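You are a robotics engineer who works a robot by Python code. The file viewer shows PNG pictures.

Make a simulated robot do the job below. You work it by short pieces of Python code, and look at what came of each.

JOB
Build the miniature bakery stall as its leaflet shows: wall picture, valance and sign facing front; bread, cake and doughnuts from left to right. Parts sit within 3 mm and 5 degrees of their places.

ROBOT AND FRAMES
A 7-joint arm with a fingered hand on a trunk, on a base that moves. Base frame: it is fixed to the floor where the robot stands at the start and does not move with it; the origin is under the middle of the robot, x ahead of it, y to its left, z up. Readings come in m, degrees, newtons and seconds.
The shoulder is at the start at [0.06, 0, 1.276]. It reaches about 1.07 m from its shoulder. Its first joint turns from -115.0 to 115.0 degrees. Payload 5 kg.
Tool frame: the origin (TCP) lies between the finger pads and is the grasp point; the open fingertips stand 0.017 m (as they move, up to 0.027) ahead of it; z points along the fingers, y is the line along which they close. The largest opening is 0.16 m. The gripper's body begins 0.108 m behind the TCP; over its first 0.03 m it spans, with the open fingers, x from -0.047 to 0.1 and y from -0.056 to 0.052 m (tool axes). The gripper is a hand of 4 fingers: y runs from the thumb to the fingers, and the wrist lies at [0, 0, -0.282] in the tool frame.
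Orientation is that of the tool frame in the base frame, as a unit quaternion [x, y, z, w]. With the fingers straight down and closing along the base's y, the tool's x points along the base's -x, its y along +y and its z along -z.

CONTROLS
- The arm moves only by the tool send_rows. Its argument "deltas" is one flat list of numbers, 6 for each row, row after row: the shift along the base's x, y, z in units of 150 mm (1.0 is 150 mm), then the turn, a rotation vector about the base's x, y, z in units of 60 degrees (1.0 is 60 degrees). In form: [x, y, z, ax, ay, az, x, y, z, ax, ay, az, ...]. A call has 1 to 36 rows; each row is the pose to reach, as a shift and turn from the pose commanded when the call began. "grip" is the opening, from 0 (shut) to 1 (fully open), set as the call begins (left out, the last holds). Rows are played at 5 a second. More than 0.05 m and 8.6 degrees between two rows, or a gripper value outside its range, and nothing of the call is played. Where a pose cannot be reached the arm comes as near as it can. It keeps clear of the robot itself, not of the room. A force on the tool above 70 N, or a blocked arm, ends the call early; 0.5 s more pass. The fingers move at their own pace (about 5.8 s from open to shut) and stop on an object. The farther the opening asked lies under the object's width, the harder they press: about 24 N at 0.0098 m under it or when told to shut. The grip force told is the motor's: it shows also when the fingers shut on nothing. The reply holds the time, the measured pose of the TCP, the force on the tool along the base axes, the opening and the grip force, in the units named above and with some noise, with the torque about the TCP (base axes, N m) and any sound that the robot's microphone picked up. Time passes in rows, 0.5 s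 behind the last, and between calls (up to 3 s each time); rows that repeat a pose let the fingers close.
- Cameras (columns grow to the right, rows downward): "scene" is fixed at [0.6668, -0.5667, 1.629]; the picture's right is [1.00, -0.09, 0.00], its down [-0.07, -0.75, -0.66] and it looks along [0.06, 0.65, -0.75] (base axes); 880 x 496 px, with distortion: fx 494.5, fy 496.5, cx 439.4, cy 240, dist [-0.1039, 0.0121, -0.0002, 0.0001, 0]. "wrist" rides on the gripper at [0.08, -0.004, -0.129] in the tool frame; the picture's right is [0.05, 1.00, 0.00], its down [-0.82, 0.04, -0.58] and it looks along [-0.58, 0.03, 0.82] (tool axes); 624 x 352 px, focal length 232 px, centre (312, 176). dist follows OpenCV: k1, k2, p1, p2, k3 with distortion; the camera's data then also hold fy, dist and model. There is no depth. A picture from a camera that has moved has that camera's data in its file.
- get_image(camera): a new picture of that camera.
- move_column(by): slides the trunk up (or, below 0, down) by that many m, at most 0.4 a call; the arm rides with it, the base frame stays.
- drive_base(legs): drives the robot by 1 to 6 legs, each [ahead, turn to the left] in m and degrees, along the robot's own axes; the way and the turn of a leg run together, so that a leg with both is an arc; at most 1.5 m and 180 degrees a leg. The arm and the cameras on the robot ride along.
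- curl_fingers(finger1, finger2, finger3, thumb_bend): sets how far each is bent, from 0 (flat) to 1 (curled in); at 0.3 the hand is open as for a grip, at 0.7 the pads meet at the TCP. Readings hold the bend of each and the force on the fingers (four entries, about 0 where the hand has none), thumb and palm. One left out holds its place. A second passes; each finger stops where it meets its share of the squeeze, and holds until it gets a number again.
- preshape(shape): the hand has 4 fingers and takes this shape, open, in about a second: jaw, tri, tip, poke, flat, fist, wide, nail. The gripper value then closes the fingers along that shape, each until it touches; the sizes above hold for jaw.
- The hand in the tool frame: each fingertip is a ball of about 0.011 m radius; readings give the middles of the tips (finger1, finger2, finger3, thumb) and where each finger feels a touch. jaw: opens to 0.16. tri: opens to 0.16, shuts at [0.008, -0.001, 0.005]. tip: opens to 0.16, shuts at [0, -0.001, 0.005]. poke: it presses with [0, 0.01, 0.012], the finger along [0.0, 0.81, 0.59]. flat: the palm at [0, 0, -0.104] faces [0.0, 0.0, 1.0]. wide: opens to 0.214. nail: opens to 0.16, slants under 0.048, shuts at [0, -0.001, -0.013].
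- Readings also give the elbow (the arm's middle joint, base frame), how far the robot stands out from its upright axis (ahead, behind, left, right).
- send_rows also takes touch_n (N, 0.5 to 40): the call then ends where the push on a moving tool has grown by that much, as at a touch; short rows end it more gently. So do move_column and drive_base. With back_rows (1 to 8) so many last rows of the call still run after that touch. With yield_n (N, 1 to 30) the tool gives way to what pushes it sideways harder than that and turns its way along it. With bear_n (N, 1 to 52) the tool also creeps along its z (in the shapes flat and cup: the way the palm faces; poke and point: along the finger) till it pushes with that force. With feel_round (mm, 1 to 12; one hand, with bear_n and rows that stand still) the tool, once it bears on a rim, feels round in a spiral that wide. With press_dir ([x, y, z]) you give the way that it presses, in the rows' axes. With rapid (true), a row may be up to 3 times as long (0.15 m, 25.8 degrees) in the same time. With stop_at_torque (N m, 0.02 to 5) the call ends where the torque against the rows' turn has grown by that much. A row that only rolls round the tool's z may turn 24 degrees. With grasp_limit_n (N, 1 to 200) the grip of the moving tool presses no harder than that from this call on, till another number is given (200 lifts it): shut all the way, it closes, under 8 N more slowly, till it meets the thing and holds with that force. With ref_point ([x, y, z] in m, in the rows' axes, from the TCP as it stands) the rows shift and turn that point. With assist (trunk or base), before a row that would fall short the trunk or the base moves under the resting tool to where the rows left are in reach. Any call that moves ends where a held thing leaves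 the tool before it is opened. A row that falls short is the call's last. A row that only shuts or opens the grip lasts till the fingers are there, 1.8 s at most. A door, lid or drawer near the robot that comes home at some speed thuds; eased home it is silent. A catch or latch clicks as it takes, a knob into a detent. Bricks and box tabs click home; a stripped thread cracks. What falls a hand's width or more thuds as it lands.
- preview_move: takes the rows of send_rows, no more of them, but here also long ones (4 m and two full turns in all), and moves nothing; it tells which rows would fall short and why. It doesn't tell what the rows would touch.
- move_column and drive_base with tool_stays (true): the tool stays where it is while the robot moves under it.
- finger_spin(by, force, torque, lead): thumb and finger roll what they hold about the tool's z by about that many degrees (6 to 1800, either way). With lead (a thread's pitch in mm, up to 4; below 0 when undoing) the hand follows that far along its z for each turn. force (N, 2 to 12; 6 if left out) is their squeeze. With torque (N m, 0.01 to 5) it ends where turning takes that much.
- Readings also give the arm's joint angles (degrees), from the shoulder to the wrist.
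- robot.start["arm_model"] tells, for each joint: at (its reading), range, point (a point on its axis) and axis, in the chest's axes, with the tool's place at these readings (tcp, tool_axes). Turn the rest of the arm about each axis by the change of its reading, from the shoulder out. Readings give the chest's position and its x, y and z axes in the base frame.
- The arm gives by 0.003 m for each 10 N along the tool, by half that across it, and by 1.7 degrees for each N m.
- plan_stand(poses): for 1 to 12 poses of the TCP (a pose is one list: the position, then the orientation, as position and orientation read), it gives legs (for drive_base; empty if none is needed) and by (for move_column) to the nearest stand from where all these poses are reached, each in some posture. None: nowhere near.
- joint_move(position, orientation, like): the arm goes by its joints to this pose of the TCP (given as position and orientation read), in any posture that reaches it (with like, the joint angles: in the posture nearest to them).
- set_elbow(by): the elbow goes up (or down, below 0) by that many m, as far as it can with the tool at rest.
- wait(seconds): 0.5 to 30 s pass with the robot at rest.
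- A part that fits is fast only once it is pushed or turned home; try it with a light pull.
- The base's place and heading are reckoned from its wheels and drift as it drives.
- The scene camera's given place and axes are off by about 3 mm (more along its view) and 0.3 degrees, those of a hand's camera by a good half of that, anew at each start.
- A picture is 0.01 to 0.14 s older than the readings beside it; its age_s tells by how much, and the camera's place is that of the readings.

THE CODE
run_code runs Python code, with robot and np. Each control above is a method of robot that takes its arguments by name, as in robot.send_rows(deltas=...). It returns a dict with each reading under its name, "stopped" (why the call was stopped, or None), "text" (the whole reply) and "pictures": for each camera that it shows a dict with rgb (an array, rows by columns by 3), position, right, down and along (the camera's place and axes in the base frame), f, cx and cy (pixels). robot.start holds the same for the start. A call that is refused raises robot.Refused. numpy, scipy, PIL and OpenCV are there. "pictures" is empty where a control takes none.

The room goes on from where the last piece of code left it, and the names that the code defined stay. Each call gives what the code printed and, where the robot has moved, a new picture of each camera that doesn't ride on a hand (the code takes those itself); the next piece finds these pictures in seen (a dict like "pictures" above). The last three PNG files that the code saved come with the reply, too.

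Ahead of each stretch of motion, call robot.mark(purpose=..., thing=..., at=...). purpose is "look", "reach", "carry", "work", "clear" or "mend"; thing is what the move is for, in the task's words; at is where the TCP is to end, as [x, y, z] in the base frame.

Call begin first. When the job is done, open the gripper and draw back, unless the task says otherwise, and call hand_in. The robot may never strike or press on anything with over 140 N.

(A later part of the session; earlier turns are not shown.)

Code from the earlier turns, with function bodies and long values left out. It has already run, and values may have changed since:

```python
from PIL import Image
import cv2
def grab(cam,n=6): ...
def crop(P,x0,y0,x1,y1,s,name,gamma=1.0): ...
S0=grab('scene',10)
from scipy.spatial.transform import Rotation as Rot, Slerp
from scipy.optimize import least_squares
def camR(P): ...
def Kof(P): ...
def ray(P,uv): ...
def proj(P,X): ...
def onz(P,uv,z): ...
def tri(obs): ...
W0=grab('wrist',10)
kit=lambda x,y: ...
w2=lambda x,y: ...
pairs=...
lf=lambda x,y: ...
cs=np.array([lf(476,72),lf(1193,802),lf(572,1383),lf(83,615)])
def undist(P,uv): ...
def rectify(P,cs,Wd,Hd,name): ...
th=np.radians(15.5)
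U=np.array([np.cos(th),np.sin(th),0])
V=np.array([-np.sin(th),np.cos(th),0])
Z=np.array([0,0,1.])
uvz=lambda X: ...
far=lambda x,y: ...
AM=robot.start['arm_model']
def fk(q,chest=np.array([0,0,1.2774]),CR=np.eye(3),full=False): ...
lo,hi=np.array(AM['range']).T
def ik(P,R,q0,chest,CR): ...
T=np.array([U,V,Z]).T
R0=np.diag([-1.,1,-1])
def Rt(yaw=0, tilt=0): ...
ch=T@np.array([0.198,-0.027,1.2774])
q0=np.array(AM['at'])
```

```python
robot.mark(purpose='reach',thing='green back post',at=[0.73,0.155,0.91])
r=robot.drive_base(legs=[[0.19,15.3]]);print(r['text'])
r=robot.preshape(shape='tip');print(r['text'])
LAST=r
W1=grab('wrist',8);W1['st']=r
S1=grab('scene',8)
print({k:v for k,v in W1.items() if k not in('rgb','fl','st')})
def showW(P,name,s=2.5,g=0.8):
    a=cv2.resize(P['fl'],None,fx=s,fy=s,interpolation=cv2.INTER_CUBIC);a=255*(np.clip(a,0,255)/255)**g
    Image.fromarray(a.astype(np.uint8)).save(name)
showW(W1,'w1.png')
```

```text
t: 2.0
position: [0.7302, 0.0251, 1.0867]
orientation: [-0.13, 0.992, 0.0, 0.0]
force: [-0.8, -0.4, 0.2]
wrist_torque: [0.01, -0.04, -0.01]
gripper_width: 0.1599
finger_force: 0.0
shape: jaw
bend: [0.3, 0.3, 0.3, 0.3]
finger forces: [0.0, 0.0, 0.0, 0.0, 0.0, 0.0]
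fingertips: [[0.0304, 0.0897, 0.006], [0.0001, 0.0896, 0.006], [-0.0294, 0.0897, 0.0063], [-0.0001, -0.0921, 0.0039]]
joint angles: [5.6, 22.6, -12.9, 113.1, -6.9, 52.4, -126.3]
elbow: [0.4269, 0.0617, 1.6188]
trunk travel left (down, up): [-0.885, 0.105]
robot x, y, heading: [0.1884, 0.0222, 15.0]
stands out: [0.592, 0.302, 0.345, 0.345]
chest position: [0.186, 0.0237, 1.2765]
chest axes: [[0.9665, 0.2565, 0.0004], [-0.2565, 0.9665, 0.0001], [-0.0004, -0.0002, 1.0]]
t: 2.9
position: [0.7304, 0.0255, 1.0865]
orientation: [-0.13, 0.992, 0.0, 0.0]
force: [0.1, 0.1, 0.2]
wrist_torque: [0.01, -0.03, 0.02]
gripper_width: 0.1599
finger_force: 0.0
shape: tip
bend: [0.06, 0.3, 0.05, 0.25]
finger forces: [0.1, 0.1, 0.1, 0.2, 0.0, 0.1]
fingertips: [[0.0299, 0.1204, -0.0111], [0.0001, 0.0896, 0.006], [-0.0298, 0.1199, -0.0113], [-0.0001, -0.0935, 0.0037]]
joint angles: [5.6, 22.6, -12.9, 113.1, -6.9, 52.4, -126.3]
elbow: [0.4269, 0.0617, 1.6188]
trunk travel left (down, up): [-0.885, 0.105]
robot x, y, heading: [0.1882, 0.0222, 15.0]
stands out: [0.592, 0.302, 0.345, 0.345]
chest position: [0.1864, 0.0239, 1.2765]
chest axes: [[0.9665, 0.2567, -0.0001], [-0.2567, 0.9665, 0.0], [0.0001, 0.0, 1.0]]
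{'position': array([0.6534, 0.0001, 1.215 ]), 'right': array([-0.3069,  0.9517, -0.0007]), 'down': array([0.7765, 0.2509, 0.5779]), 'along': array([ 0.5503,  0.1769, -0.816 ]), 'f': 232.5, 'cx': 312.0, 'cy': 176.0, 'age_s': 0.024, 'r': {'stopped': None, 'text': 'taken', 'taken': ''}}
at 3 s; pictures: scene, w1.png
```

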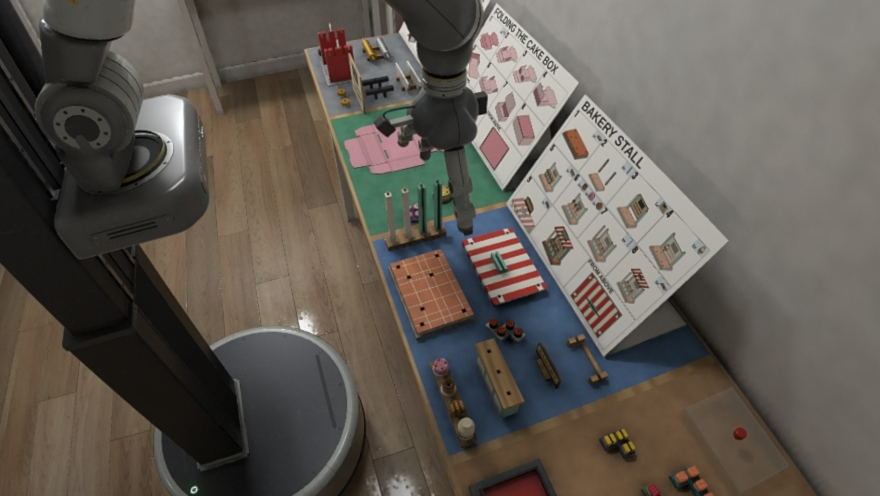

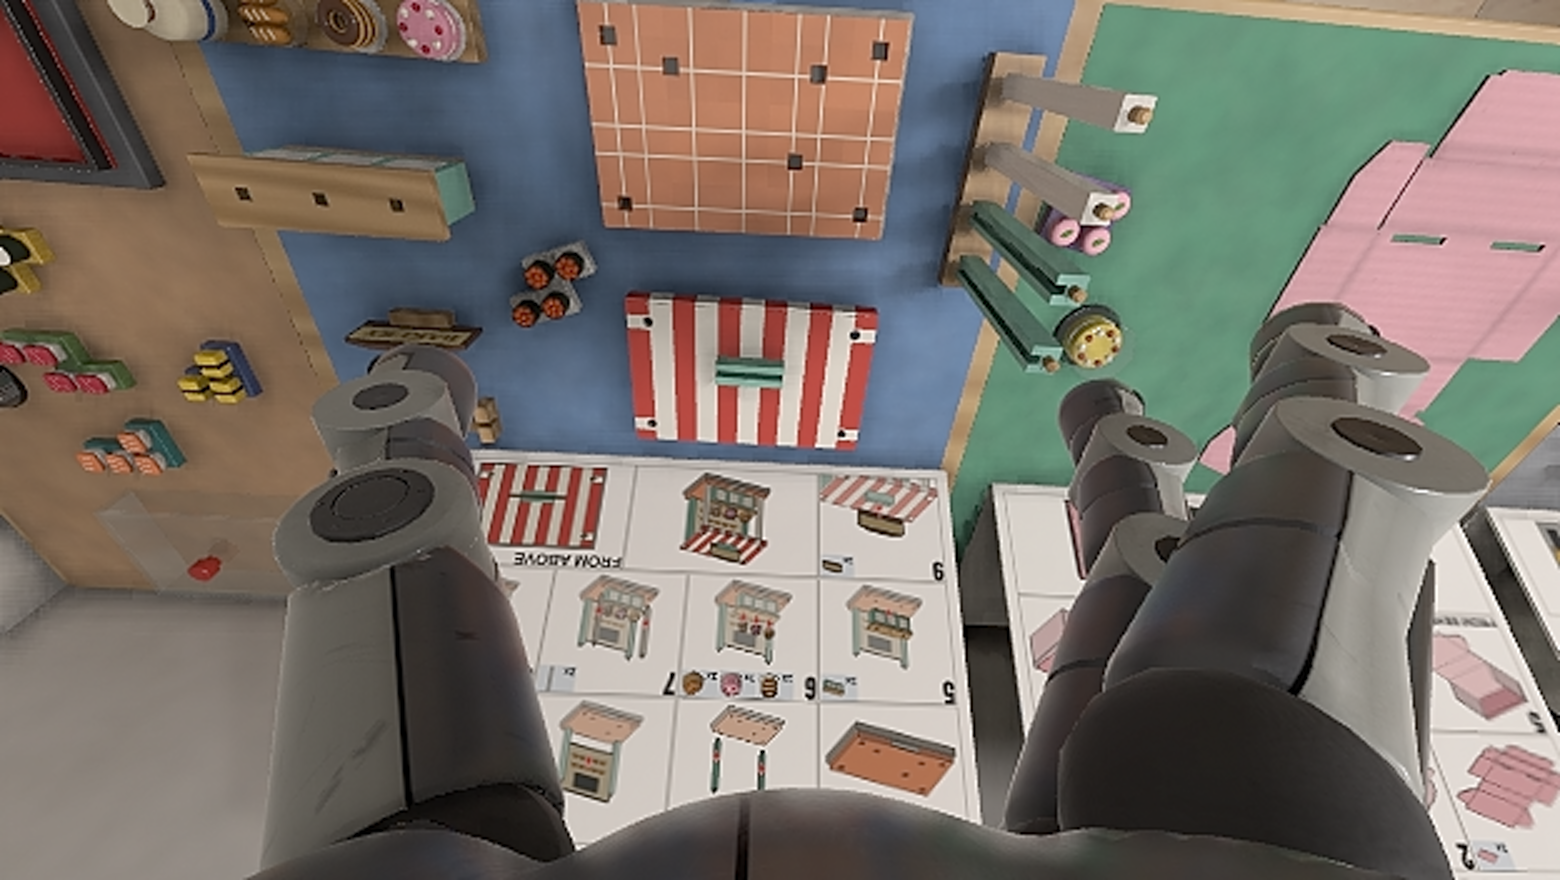

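```python
crop(W1,365,10,475,160,10,'a.png',0.8)
a=W1['fl'][178:325,190:395][::-1,::-1];Image.fromarray(np.clip(cv2.resize(a,None,fx=7,fy=7,interpolation=cv2.INTER_CUBIC),0,255).astype(np.uint8)).save('b.png')
crop(S1,360,40,520,250,6,'c.png',0.7)
def pose(r): return np.array(r['position']),Rot.from_quat(r['orientation']).as_matrix()
for P,r in((W0,robot.start),(W1,W1['st'])):
    p,R=pose(r);print(R.T@(P['position']-p),camR(P)@R)
for i in range(3):
    P=robot.get_image(camera='wrist')['pictures']['wrist'];print(repr(P['position']),P['right'],P['along'],P['position'][0])
print(LAST['orientation'])
```

```text
[ 0.0831 -0.0033 -0.1287] [[ 0.0517  0.9987 -0.0024]
 [-0.8159  0.0408 -0.5768]
 [-0.5759  0.0318  0.8169]]
[ 0.0809 -0.0047 -0.1285] [[ 0.0514  0.9987  0.0007]
 [-0.8149  0.0423 -0.578 ]
 [-0.5773  0.0291  0.816 ]]
array([0.6534, 0.0001, 1.215 ]) [-0.3069  0.9517 -0.0007] [ 0.5503  0.1769 -0.816 ] 0.6534
array([0.6534, 0.0001, 1.215 ]) [-0.3069  0.9517 -0.0007] [ 0.5503  0.1769 -0.816 ] 0.6534
array([0.6534, 0.0001, 1.215 ]) [-0.3069  0.9517 -0.0007] [ 0.5503  0.1769 -0.816 ] 0.6534
[-0.13, 0.992, 0.0, 0.0]
at 3 s; pictures: a.png, b.png, c.png
```

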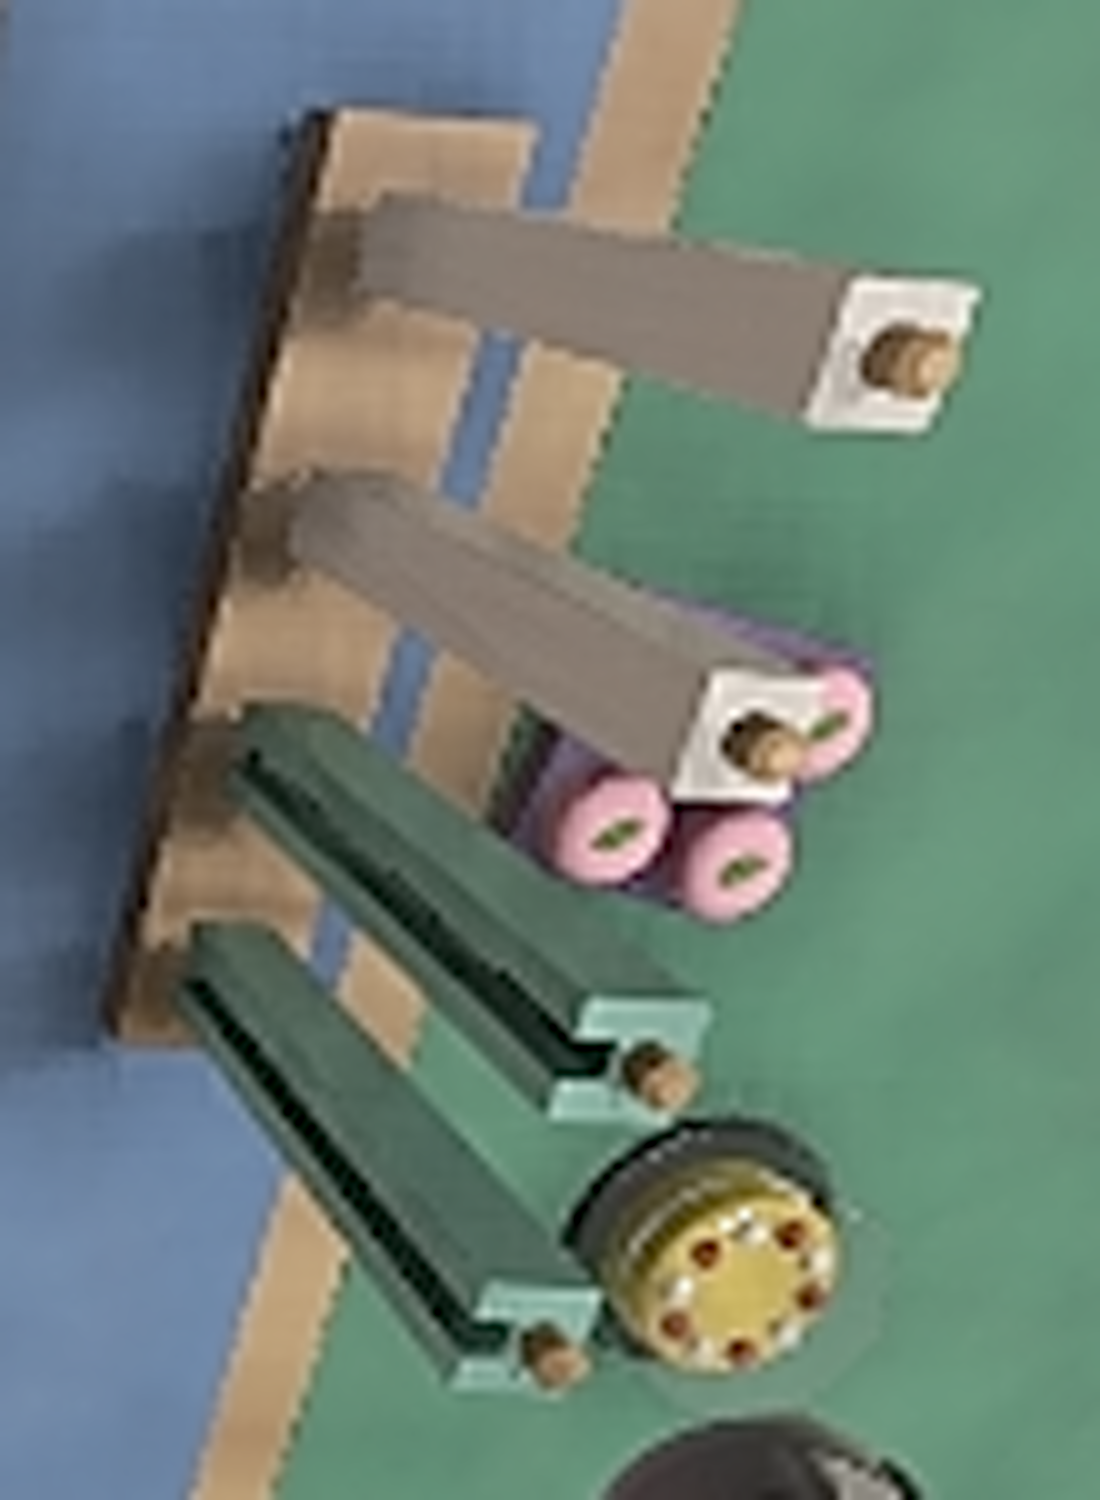

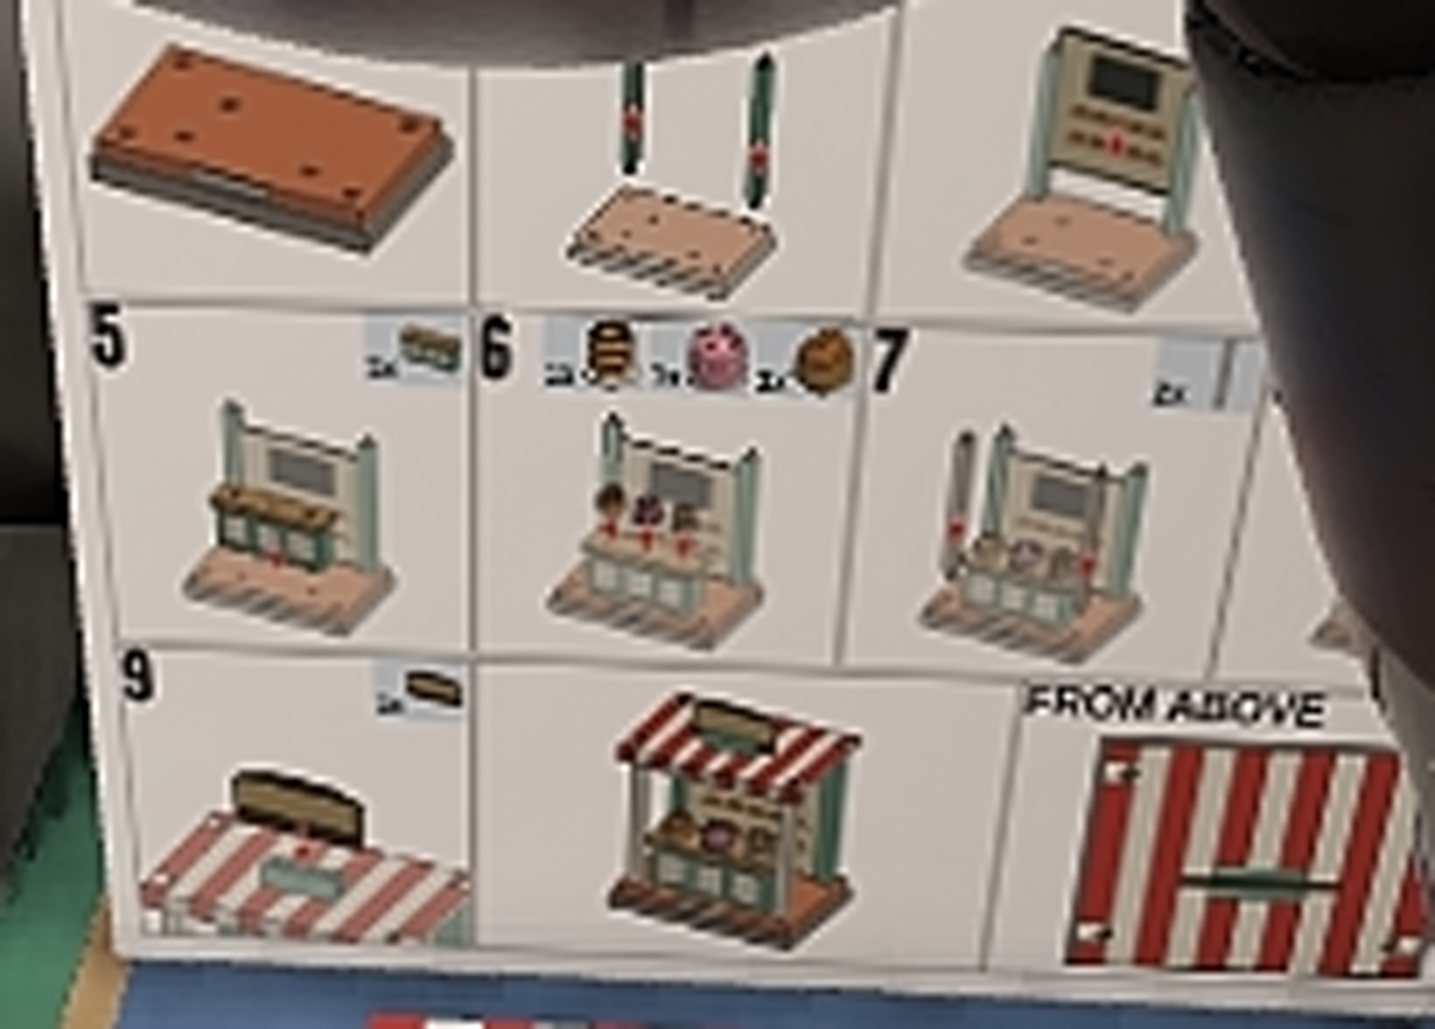

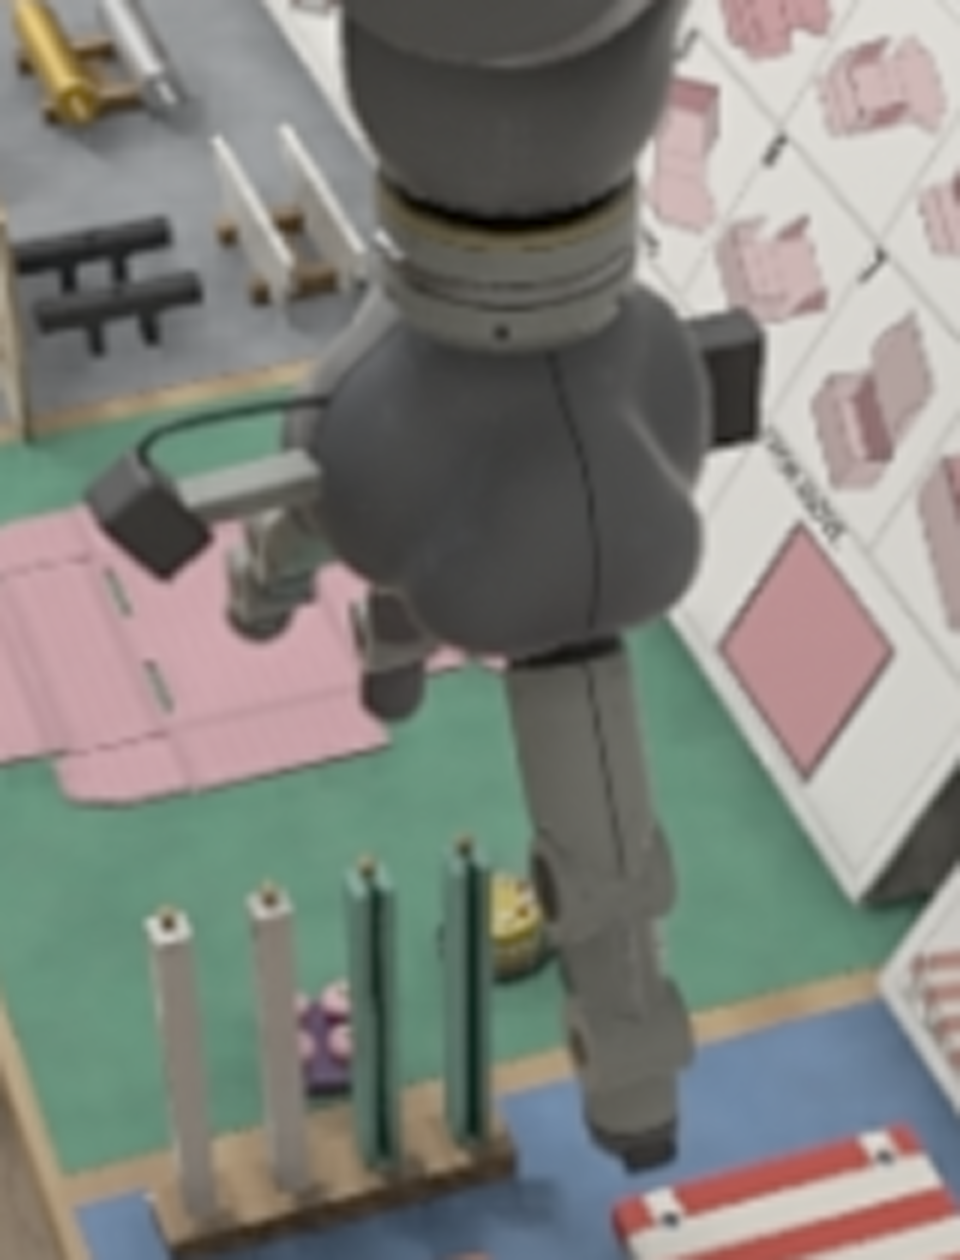

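```python
def gray(P): return P['fl']@np.array([.3,.59,.11],np.float32)
def blob(P,uv,rad=4,ch=0,sign=-1):
    g=P['fl'][...,ch] if ch is not None else gray(P)
    uv=np.array(uv,float)
    for it in range(4):
        s=8;n=int(rad*s)
        xs=np.arange(-n,n+1)/s;X,Y=np.meshgrid(xs,xs)
        a=cv2.remap(g,(X+uv[0]).astype(np.float32),(Y+uv[1]).astype(np.float32),cv2.INTER_CUBIC)*sign
        rr=np.hypot(X,Y);bg=np.median(a[(rr>rad*.85)&(rr<=rad*1.2)]);fg=np.percentile(a[rr<rad*.3],50)
        m=(a>(bg+fg)/2).astype(np.uint8)
        nl,lab=cv2.connectedComponents(m,connectivity=4)
        l=np.bincount(lab[(rr<rad*.4)&(m>0)]).argmax();m=lab==l
        uv=uv+[X[m].mean(),Y[m].mean()]
    return uv
w25=lambda x,y:((x+.5)/2.5-.5,(y+.5)/2.5-.5)
cr=lambda x0,y0,s:(lambda x,y:(x0+(x+.5)/s-.5,y0+(y+.5)/s-.5))
VIEWS={'S':S0,'W0':W0,'W1':W1};W0['st']=robot.start
OBS={}
w1={'FL':(880,50),'BL':(860,214),'cL':(818,74),'sack':(795,161),'cR':(670,66),'FR':(608,35),'BR':(625,203),'c1':(397,205),'c2':(320,199),'c3':(243,193)}
for k in w1:
    OBS['S',k]=blob(S0,kit(*pairs[k][0]),3.5);OBS['W0',k]=blob(W0,w2(*pairs[k][1]),3.5);OBS['W1',k]=blob(W1,w25(*w1[k]),5.5)
for k,a,b in [('rFL',(509,415),(855,335)),('rBL',(688,363),(841,433)),('rFR',(647,681),(648,321)),('rBR',(841,625),(652,423))]:
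    OBS['S',k]=np.array(kit(*a));OBS['W1',k]=np.array(w25(*b))
ps=cr(375,170,14);pw=cr(365,10,10)
for k,a,b in [('t1',(183,346),(893,355)),('t2',(419,291),(748,737)),('t3',(648,230),(630,1060)),('t4',(876,175),(523,1340))]:
    OBS['S',k]=np.array(ps(*a));OBS['W1',k]=np.array(pw(*b))
for k in sorted({k for v,k in OBS}):
    X,e=tri([(VIEWS[v],OBS[v,k]) for v in VIEWS if (v,k) in OBS]);print(k,uvz(X),*e)
crop(W1,225,0,375,100,10,'a.png',0.9)
crop(W1,240,105,360,190,12,'b.png',0.9)
crop(W1,30,0,215,150,8,'c.png',0.8)
```

```text
BL [ 0.7173 -0.1194  0.8416] [ 1.2 -0.7] [-1.6  0.4] [ 2.1 -2.4]
BR [ 0.7169 -0.2632  0.843 ] [ 1.  -0.7] [-1.3  0.6] [ 1.7 -2. ]
FL [ 0.6338 -0.1186  0.8401] [ 1.3 -0.5] [-1.6  0.2] [ 2.4 -2.7]
FR [ 0.6335 -0.2631  0.8423] [ 1.2 -0.6] [-1.4  0.4] [ 1.8 -2.3]
c1 [ 0.7134 -0.3767  0.8838] [ 1.  -0.9] [-1.3  0.6] [ 1.8 -1.9]
c2 [ 0.7123 -0.4167  0.884 ] [ 0.9 -0.8] [-1.2  0.6] [ 1.7 -1.7]
c3 [ 0.7114 -0.4566  0.8842] [ 0.8 -0.7] [-1.1  0.7] [ 1.8 -1.6]
cL [ 0.6458 -0.1508  0.8404] [ 1.2 -0.6] [-1.6  0.3] [ 2.1 -2.5]
cR [ 0.6456 -0.231   0.8418] [ 1.2 -0.6] [-1.4  0.4] [ 1.9 -2.4]
rBL [ 0.8768 -0.1191  0.8491] [ 0.7 -0.8] [-0.2 -1.2]
rBR [ 0.8745 -0.2626  0.8469] [ 1. -1.] [-0.2 -1.4]
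rFL [ 0.7958 -0.1172  0.8468] [ 1.1 -0.9] [-0.1 -1.8]
rFR [ 0.7929 -0.2584  0.8447] [ 1.1 -0.7] [-0.1 -1.5]
sack [ 0.6895 -0.1611  0.8414] [ 1.2 -0.7] [-1.7  0.4] [ 2.1 -2.5]
t1 [ 0.6473 -0.0381  0.963 ] [1.6 0. ] [ 2.3 -3.5]
t2 [ 0.6806 -0.0427  0.9675] [ 1.6 -0.5] [ 1.3 -3.5]
t3 [ 0.7123 -0.0479  0.974 ] [ 1.4 -0.9] [ 0.4 -3.1]
t4 [ 0.744  -0.0519  0.978 ] [ 1.1 -1.1] [-0.3 -2.6]
at 3 s; pictures: a.png, b.png, c.png
```

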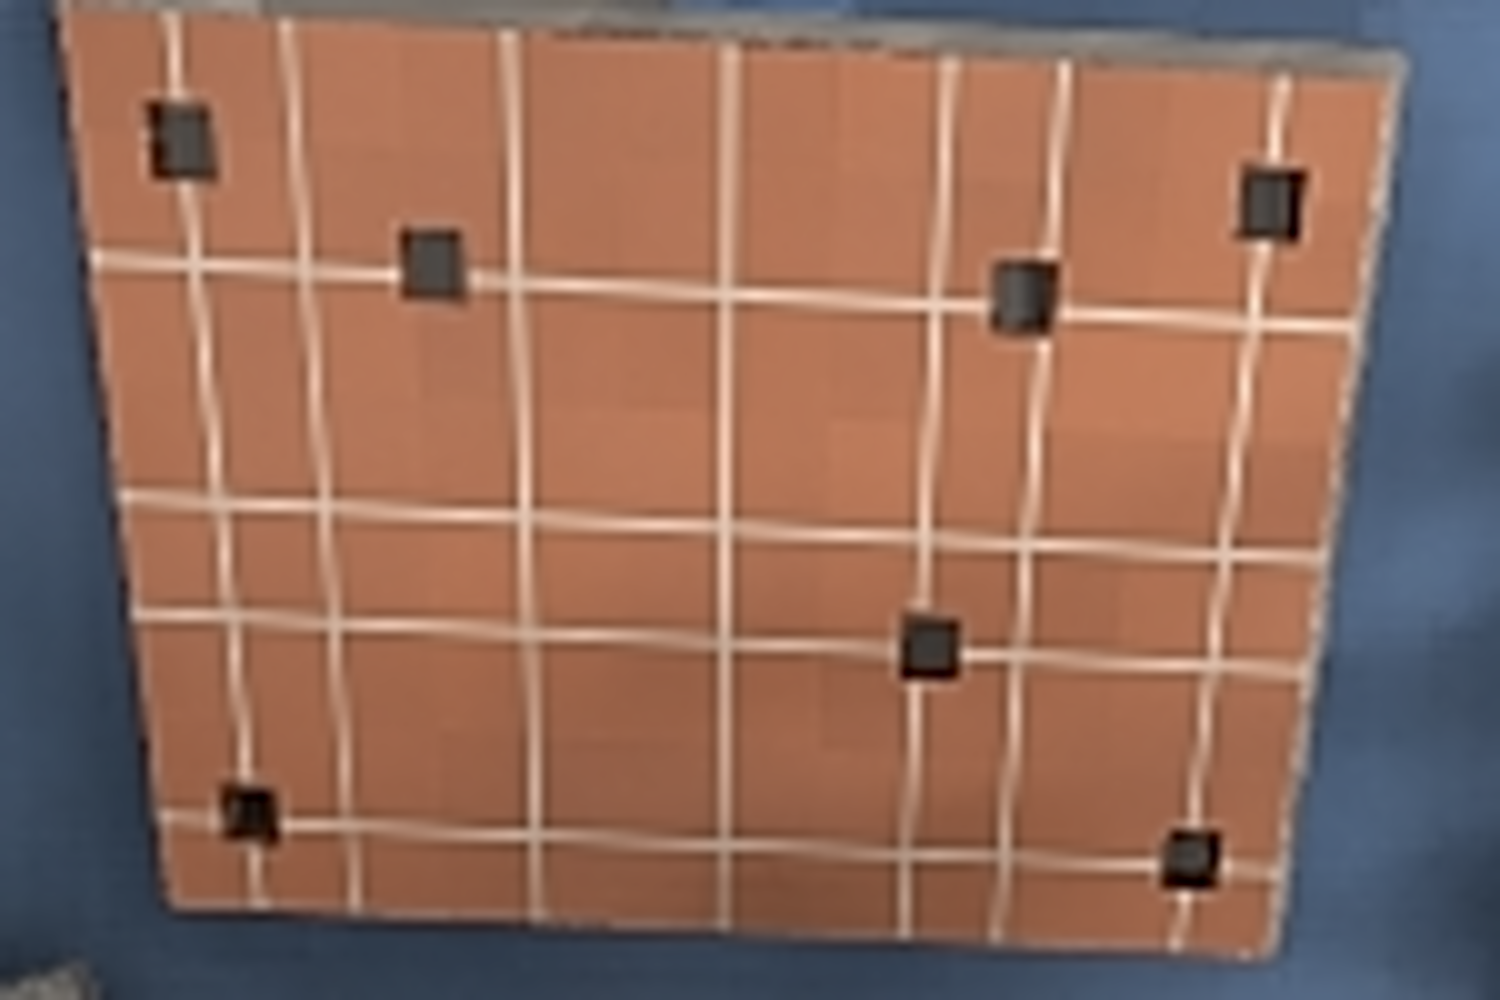

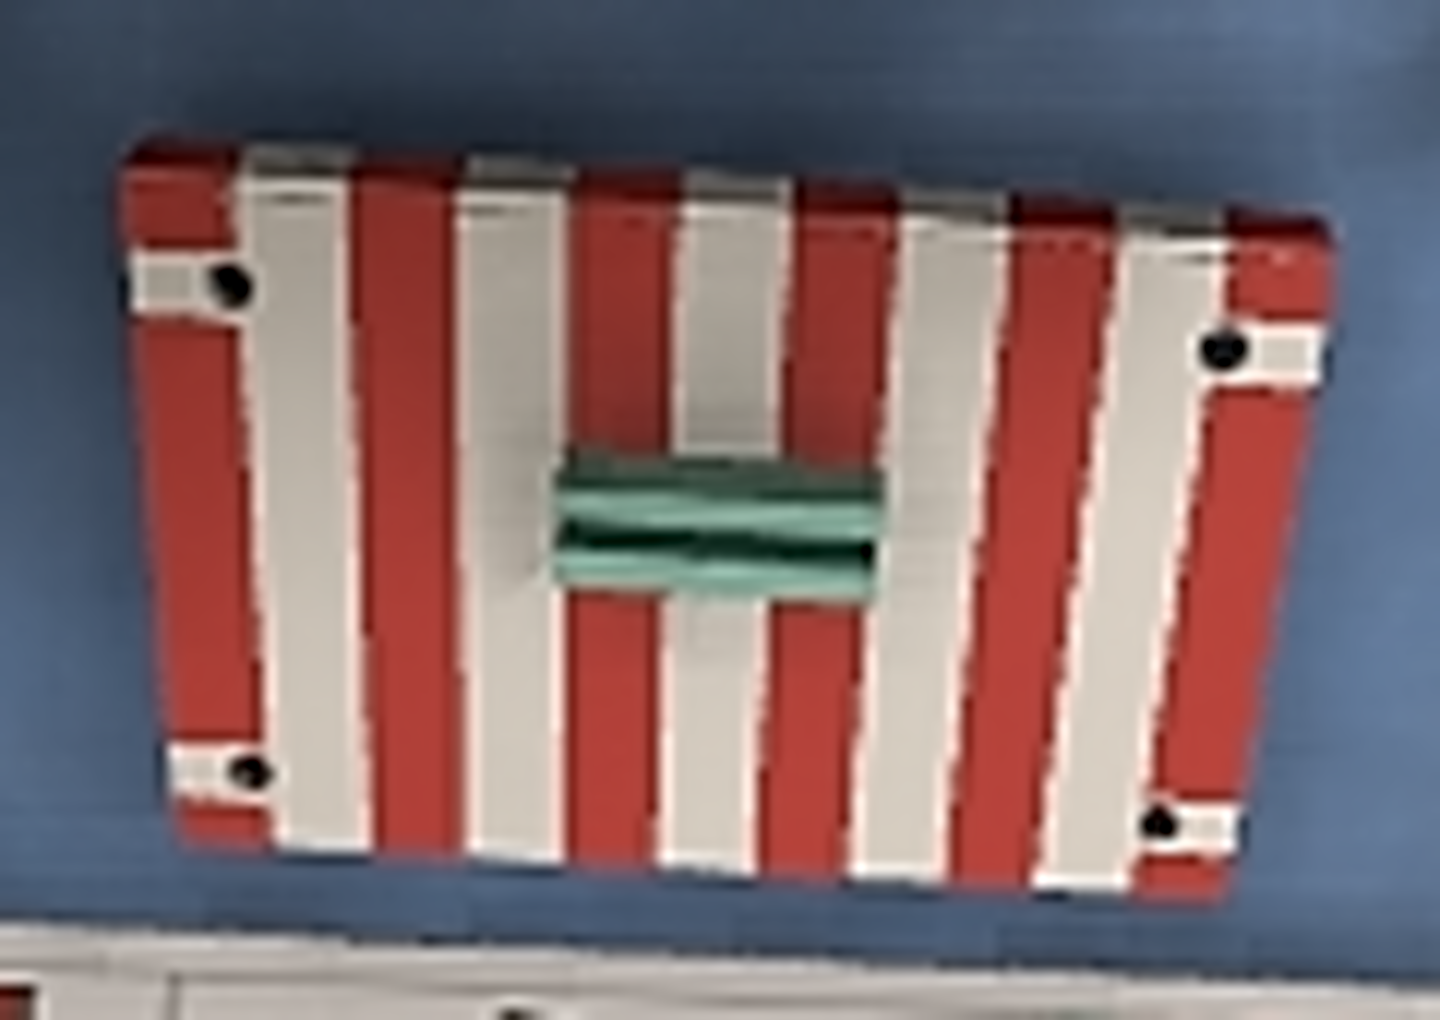

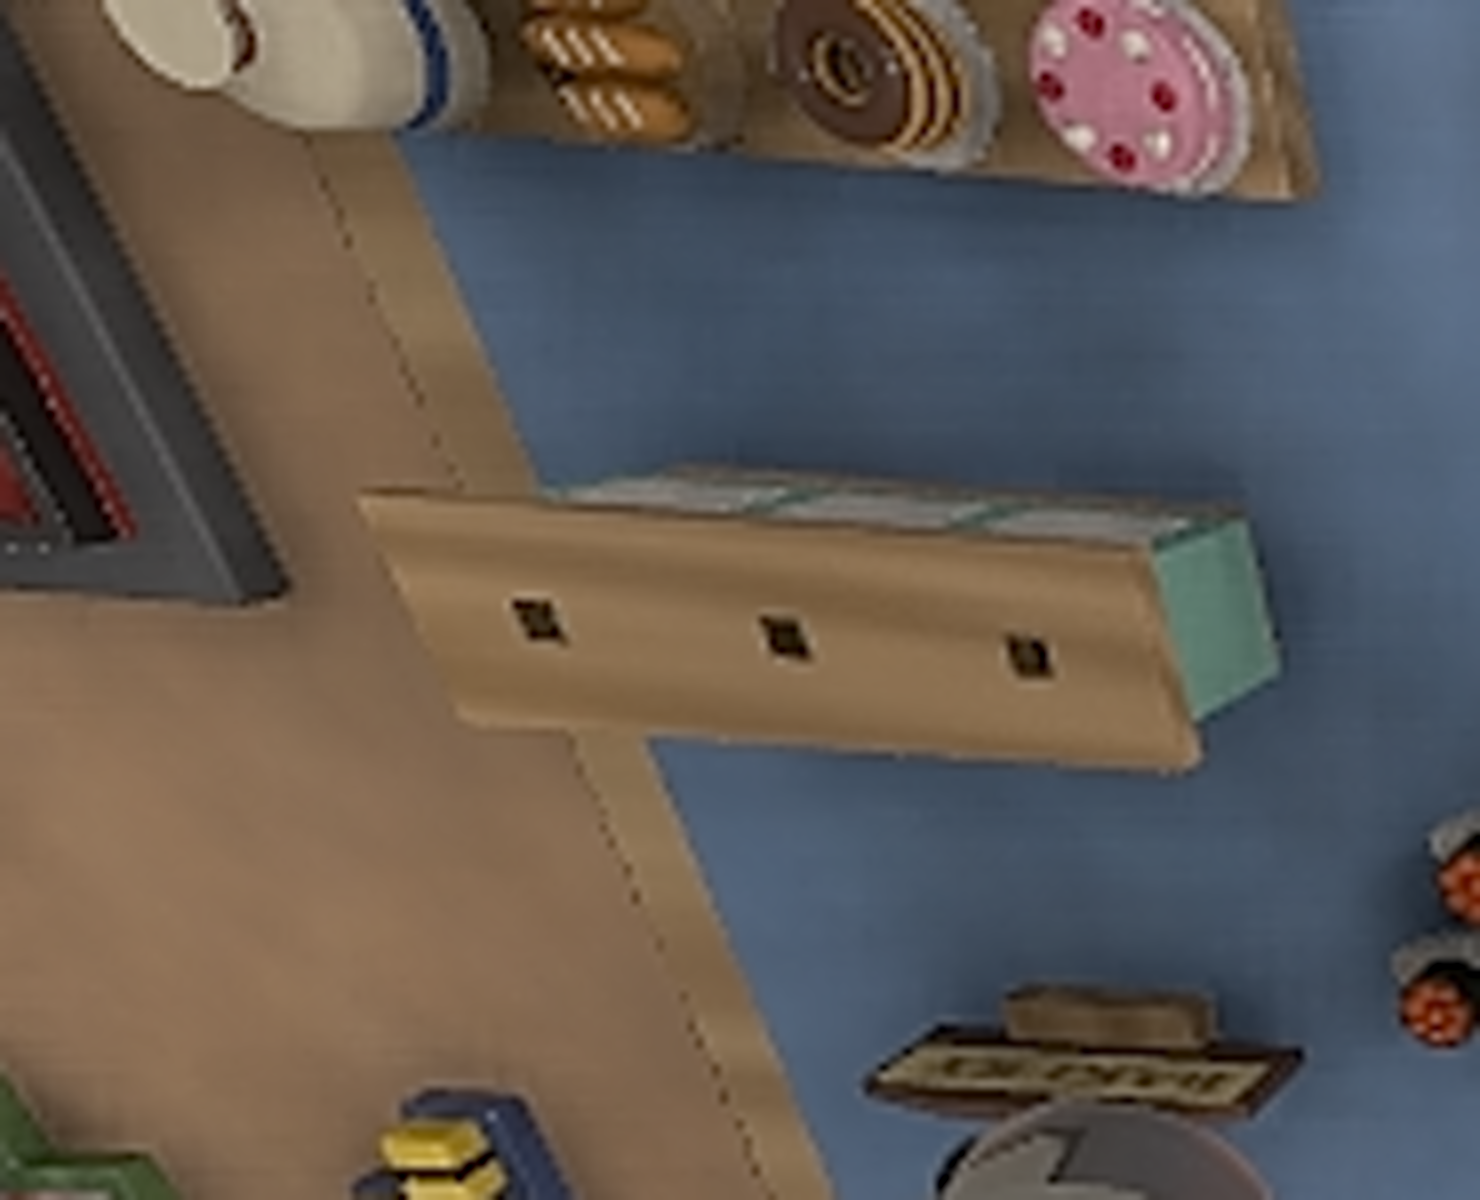

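```python
MODEL={k:np.array(v)/1000 for k,v in {'FL':(-42,72,0),'BL':(42,72,0),'FR':(-42,-72,0),'BR':(42,-72,0),'cL':(-30,40,0),'cR':(-30,-40,0),'sack':(14,30,0)}.items()}
KO=T@np.array([0.6754,-0.1911,0.8415]);KR=T.copy()
def mk(P,pos,R):
    Q={k:P[k] for k in('f','cx','cy','fy','dist','fl') if k in P};Q.update(position=pos,right=R[0],down=R[1],along=R[2]);return Q
def inK(P): return mk(P,KR.T@(P['position']-KO),camR(P)@KR)
def pert(P,x): return mk(P,P['position']+x[:3],camR(P)@Rot.from_rotvec(x[3:6]).as_matrix().T)
OBS['S','leafBR']=np.array(kit(1173,982));OBS['W0','leafBR']=np.array(w2(581,521))
OBS['S','leafBL']=np.array(kit(683,215));OBS['W1','leafBL']=np.array(w25(946,471))
OBS['S','matFR']=np.array(kit(395,1476));OBS['W0','matFR']=np.array(w2(438,330))
def ba0():
    vs=list(VIEWS);C={v:inK(VIEWS[v]) for v in vs}
    ks=sorted({k for v,k in OBS if k not in MODEL})
    X0=np.array([tri([(C[v],OBS[v,k]) for v in vs if (v,k) in OBS])[0] for k in ks])
    def un(x):
        return {v:pert(C[v],x[6*i:6*i+6]) for i,v in enumerate(vs)},{**MODEL,**dict(zip(ks,x[6*len(vs):].reshape(-1,3)))}
    def f(x):
        c,X=un(x)
        r=[(proj(c[v],X[k])-uv)/(0.15 if k in MODEL or k[0]=='c' else 0.4) for (v,k),uv in OBS.items()]
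        for i in range(len(vs)): r.append(x[6*i:6*i+6]/np.array([.005,.005,.003,.004,.004,.008]))
        r.append(np.diff([X[k][2] for k in('t1','t2','t3','t4')])/.0003)
        return np.concatenate(r)
    s=least_squares(f,np.r_[np.zeros(6*len(vs)),X0.ravel()],x_scale=.001)
    print('rms',np.sqrt(np.mean(s.fun**2)))
    for i,v in enumerate(vs):print(v,s.x[6*i:6*i+3]*1000,np.degrees(s.x[6*i+3:6*i+6]))
    return un(s.x)
CAM,PTS=ba0()
for k in PTS:print(k,(PTS[k]*1000).round(1))
C=inK(W1)
for k in PTS:
    if ('W1',k) in OBS: print(k,((onz(C,OBS['W1',k],PTS[k][2])-PTS[k])*1000).round(1))
```

```text
rms 0.3752637273788128
S [-0.4951 -3.3718  1.3584] [ 0.1629 -0.0722 -0.1468]
W0 [-0.0798 -2.839  -0.8213] [ 0.0392 -0.0763 -0.044 ]
W1 [-3.229   1.2179 -0.8412] [ 0.2003 -0.0079  0.3128]
FL [-42.  72.   0.]
BL [42. 72.  0.]
FR [-42. -72.   0.]
BR [ 42. -72.   0.]
cL [-30.  40.   0.]
cR [-30. -40.   0.]
sack [14. 30.  0.]
c1 [  38.5 -186.2   40.4]
c2 [  37.5 -226.3   40.5]
c3 [  36.6 -266.3   40.5]
leafBL [254.  175.2 -18.6]
leafBR [ 248.3 -246.8  -17. ]
matFR [ -79.9 -304.3  -23.6]
rBL [207.   78.2  -1.8]
rBR [203.2 -68.8  -1.5]
rFL [123.3  79.   -1.9]
rFR [119.6 -64.9  -2.4]
t1 [-29.5 151.4 126.3]
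t2 [  4.5 150.2 126.3]
t3 [ 38.5 149.7 126.3]
t4 [ 72.8 148.5 126.3]
FL [ 3.5 -2.4  0. ]
BL [ 3.6 -3.   0. ]
FR [ 2.7 -2.9  0. ]
BR [ 2.9 -3.3  0. ]
cL [ 3.3 -2.5  0. ]
cR [ 3.  -2.7  0. ]
sack [ 3.5 -3.   0. ]
c1 [ 2.6 -3.9 -0. ]
c2 [ 2.3 -4.1 -0. ]
c3 [ 2.1 -4.4 -0. ]
leafBL [ 3.6 -4.4 -0. ]
rBL [ 3.5 -4.   0. ]
rBR [ 3.9 -4.2  0. ]
rFL [ 3.7 -3.4 -0. ]
rFR [ 3.1 -3.7  0. ]
t1 [ 3.9 -1.9  0. ]
t2 [ 3.9 -2.1  0. ]
t3 [ 3.9 -2.4 -0. ]
t4 [ 4.1 -2.7 -0. ]
at 3 s; pictures: none, as the robot has not moved
```

```python
KO=KO+T@np.array([.0032,-.0028,.0005]);KR=Rot.from_euler('z',15.5-0.3,degrees=True).as_matrix()
def k2b(p): return KO+KR@(np.array(p,float)/1000)
def b2k(p): return KR.T@(np.array(p)-KO)*1000
def Rk(yaw=0,tilt=0,roll=0):
    # in kit frame: yaw about z, then tilt about kit v (positive: wrist toward the robot), roll about kit u
    return Rot.from_euler('x',roll,degrees=True).as_matrix()@Rot.from_euler('y',-tilt,degrees=True).as_matrix()@Rot.from_euler('z',yaw,degrees=True).as_matrix()@R0
CMD=list(pose(LAST));LOG=[]
def brief(r):
    p,R=pose(r)
    print('t',r['t'],'K',b2k(p).round(1),'cmd',b2k(CMD[0]).round(1),'drot',np.degrees(KR.T@Rot.from_matrix(R@CMD[1].T).as_rotvec()).round(2),'F',(KR.T@r['force']).round(1),'Tq',(KR.T@r['wrist_torque']).round(2),'w',r['gripper_width'],'ff',r['finger_force'],'stop',r['stopped'])
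    known=set(robot.start.keys())|{'pictures','text'}
    ex={k:v for k,v in r.items() if k not in known}
    print('   tips',(np.array(r['fingertips'])[[1,3]]*1000).round(1).tolist(),'fF',r['finger forces'],'q',r['joint angles'],'chz',r['chest position'][2],ex if ex else '')
def rows_for(poses):
    out=[]
    for p,R in poses: out+=list((p-CMD[0])/.15)+list(np.degrees(Rot.from_matrix(R@CMD[1].T).as_rotvec())/60)
    return [float(x) for x in out]
def path(wps,v=0.16,w=35,smooth=0.012,minrows=2):
    # wps: (pos mm in kit frame, rotation in kit frame or None[, speed])
    Ps=[CMD[0]];Rs=[CMD[1]];ts=[0]
    for wp in wps:
        p=k2b(wp[0]);R=Rs[-1] if wp[1] is None else KR@wp[1];vv=wp[2] if len(wp)>2 else v
        ts.append(ts[-1]+max(np.linalg.norm(p-Ps[-1])/vv,np.degrees(Rot.from_matrix(R@Rs[-1].T).magnitude())/w,1e-3));Ps.append(p);Rs.append(R)
    Ps=np.array(Ps);Tt=ts[-1];sl=Slerp(ts,Rot.from_matrix(Rs));h=0.2
    n=max(minrows,int(np.ceil((Tt+2*h)/0.2)));out=[]
    for i in range(1,n+1):
        t=np.clip(-h+(Tt+2*h)*i/n+np.linspace(-h,h,9),0,Tt)
        out.append((np.array([np.interp(t,ts,Ps[:,j]).mean() for j in range(3)]),sl(t).mean().as_matrix()))
    return out
def send(poses,w=None,quiet=False,**kw):
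    global LAST
    if w is not None: kw['grip']=float(w/160)
    while poses:
        part,poses=poses[:36],poses[36:]
        r=robot.send_rows(deltas=rows_for(part),**kw);LAST=r
        CMD[0],CMD[1]=part[-1]
        LOG.append((CMD[0].copy(),CMD[1].copy(),{k:v for k,v in r.items() if k!='pictures'}))
        if not quiet: brief(r)
        if r['stopped'] or 'bear_n' in kw or 'yield_n' in kw:
            CMD[0]=pose(r)[0]
            if 'yield_n' in kw or Rot.from_matrix(pose(r)[1]@CMD[1].T).magnitude()>0.02: CMD[1]=pose(r)[1]
            break
    return r
def go(wps,w=None,v=0.16,hold=0,wr=35,**kw):
    ps=path(wps,v,wr);return send(ps+[ps[-1]]*hold,w,**kw)
def stay(n=1,w=None,**kw): return send([(CMD[0],CMD[1])]*n,w,**kw)
def mark(p,t,at): robot.mark(purpose=p,thing=t,at=[float(x) for x in k2b(at)])
WV={'W1':W1};W1['cmd']=(CMD[0].copy(),CMD[1].copy())
def snap(name,show=True):
    P=grab('wrist',6);P['st']={k:v for k,v in LAST.items() if k!='pictures'};P['cmd']=(CMD[0].copy(),CMD[1].copy());P['scene']=grab('scene',6);WV[name]=P
    p,R=pose(LAST);print(name,'cam in tool',(R.T@(P['position']-p)*1000).round(1),'in cmd',(CMD[1].T@(P['position']-CMD[0])*1000).round(1))
    if show: showW(P,'w.png')
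    return P
mark('reach','green back post',(73,148.5,85))
go([((73,148.5,165),Rk(-1.3))],w=50,v=0.12)
snap('W2');
```

```text
t 5.2 K [ 71.9 148.  163.7] cmd [ 73.  148.5 165. ] drot [-0.19  0.26 -0.12] F [-0.3  0.2 -0.1] Tq [-0.01 -0.02 -0.02] w 0.0518 ff 0.1 stop None
   tips [[-0.1, 32.9, 5.7], [-0.4, -42.1, 4.2]] fF [0.1, 0.0, 0.0, 0.0, 0.0, 0.0] q [-5.9, 33.0, -8.9, 110.8, -3.4, 43.0, -107.9] chz 1.2765 {"joints allow a turn about the tool's z of": [360.0, -100.0]}
W2 cam in tool [  81.7   -4.5 -128.9] in cmd [  82.2   -4.4 -128. ]
at 5 s; pictures: scene, w.png
```

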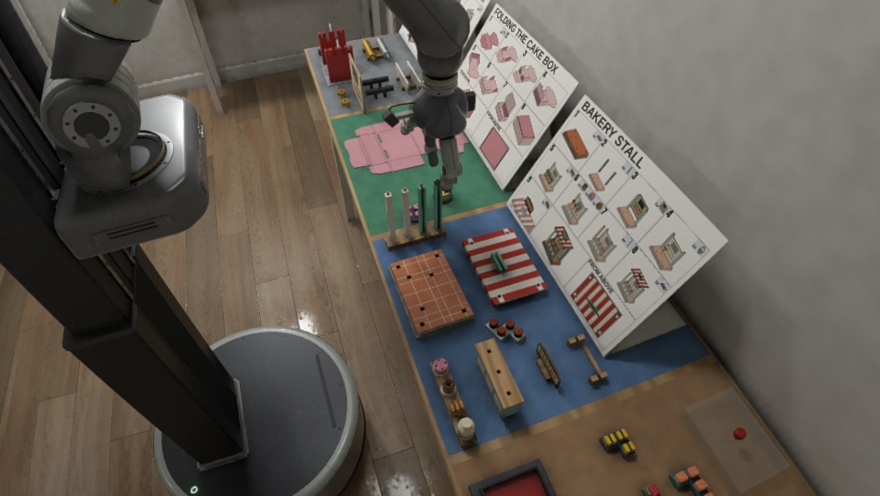

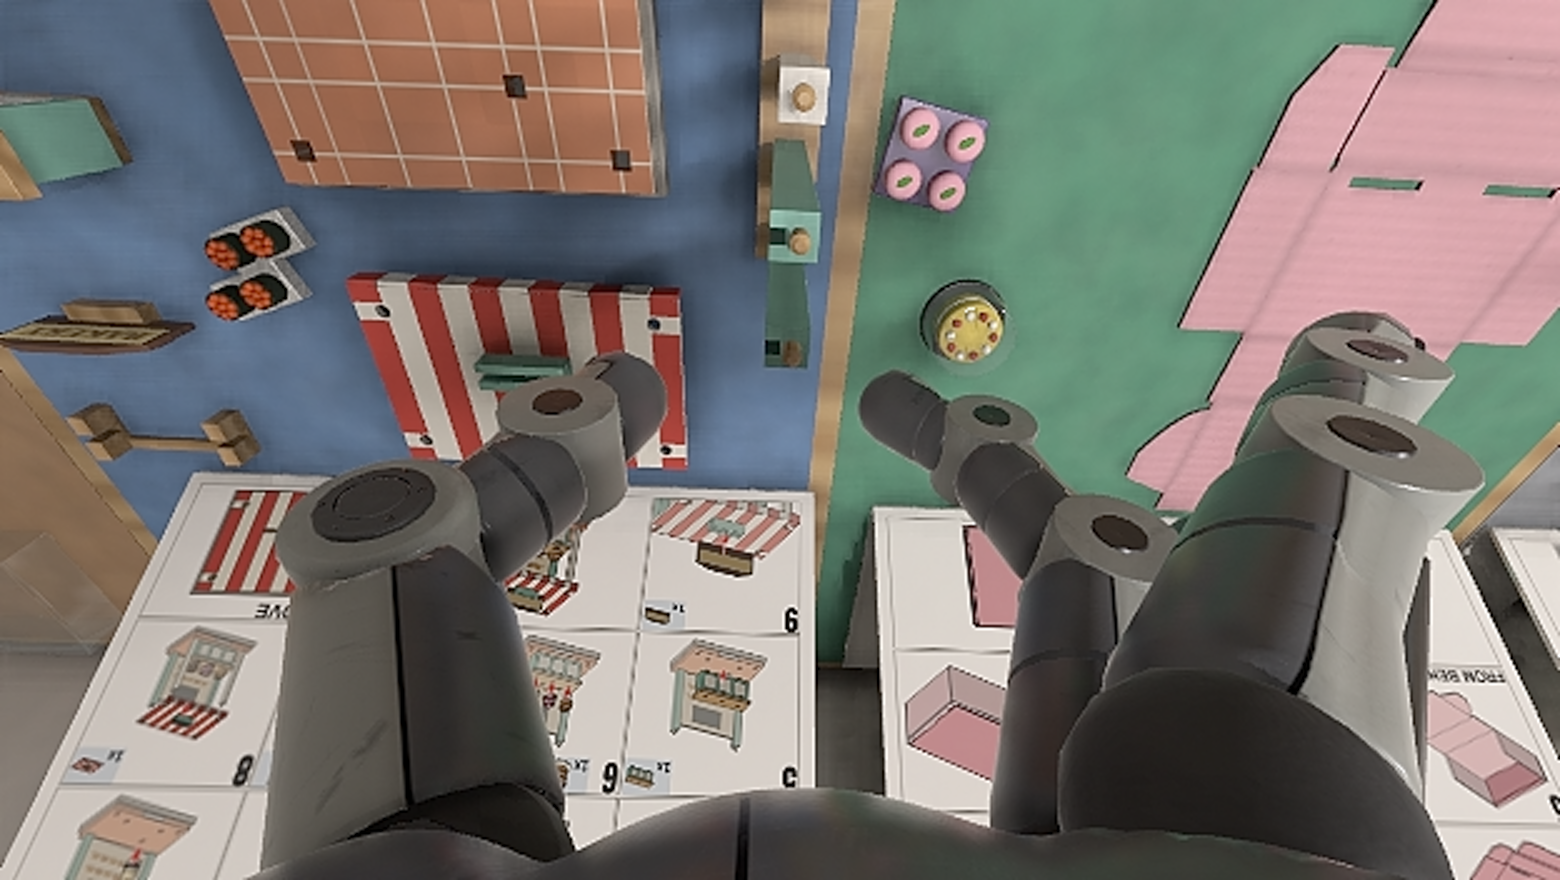

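```python
W2=WV['W2']
crop(W2,285,10,355,155,11,'a.png',0.8)
crop(W2,80,0,280,90,8,'b.png',0.9)
print(LAST['text'])
```

```text
t: 5.2
position: [0.7363, 0.1562, 1.0057]
orientation: [-0.12, 0.993, -0.002, -0.002]
force: [-0.3, 0.1, -0.1]
wrist_torque: [0.0, -0.02, -0.02]
gripper_width: 0.0518
finger_force: 0.1
shape: tip
bend: [0.01, 0.59, 0.02, 0.56]
finger forces: [0.1, 0.0, 0.0, 0.0, 0.0, 0.0]
fingertips: [[0.0299, 0.1239, -0.0143], [-0.0001, 0.0329, 0.0057], [-0.0303, 0.123, -0.0127], [-0.0004, -0.0421, 0.0042]]
joint angles: [-5.9, 33.0, -8.9, 110.8, -3.4, 43.0, -107.9]
elbow: [0.4762, 0.121, 1.582]
joints allow a turn about the tool's z of: [360.0, -100.0]
trunk travel left (down, up): [-0.885, 0.105]
robot x, y, heading: [0.1882, 0.0222, 15.0]
stands out: [0.626, 0.302, 0.345, 0.345]
chest position: [0.1863, 0.0238, 1.2765]
chest axes: [[0.9665, 0.2567, 0.0], [-0.2567, 0.9665, 0.0], [0.0, -0.0001, 1.0]]
at 5 s; pictures: a.png, b.png
```

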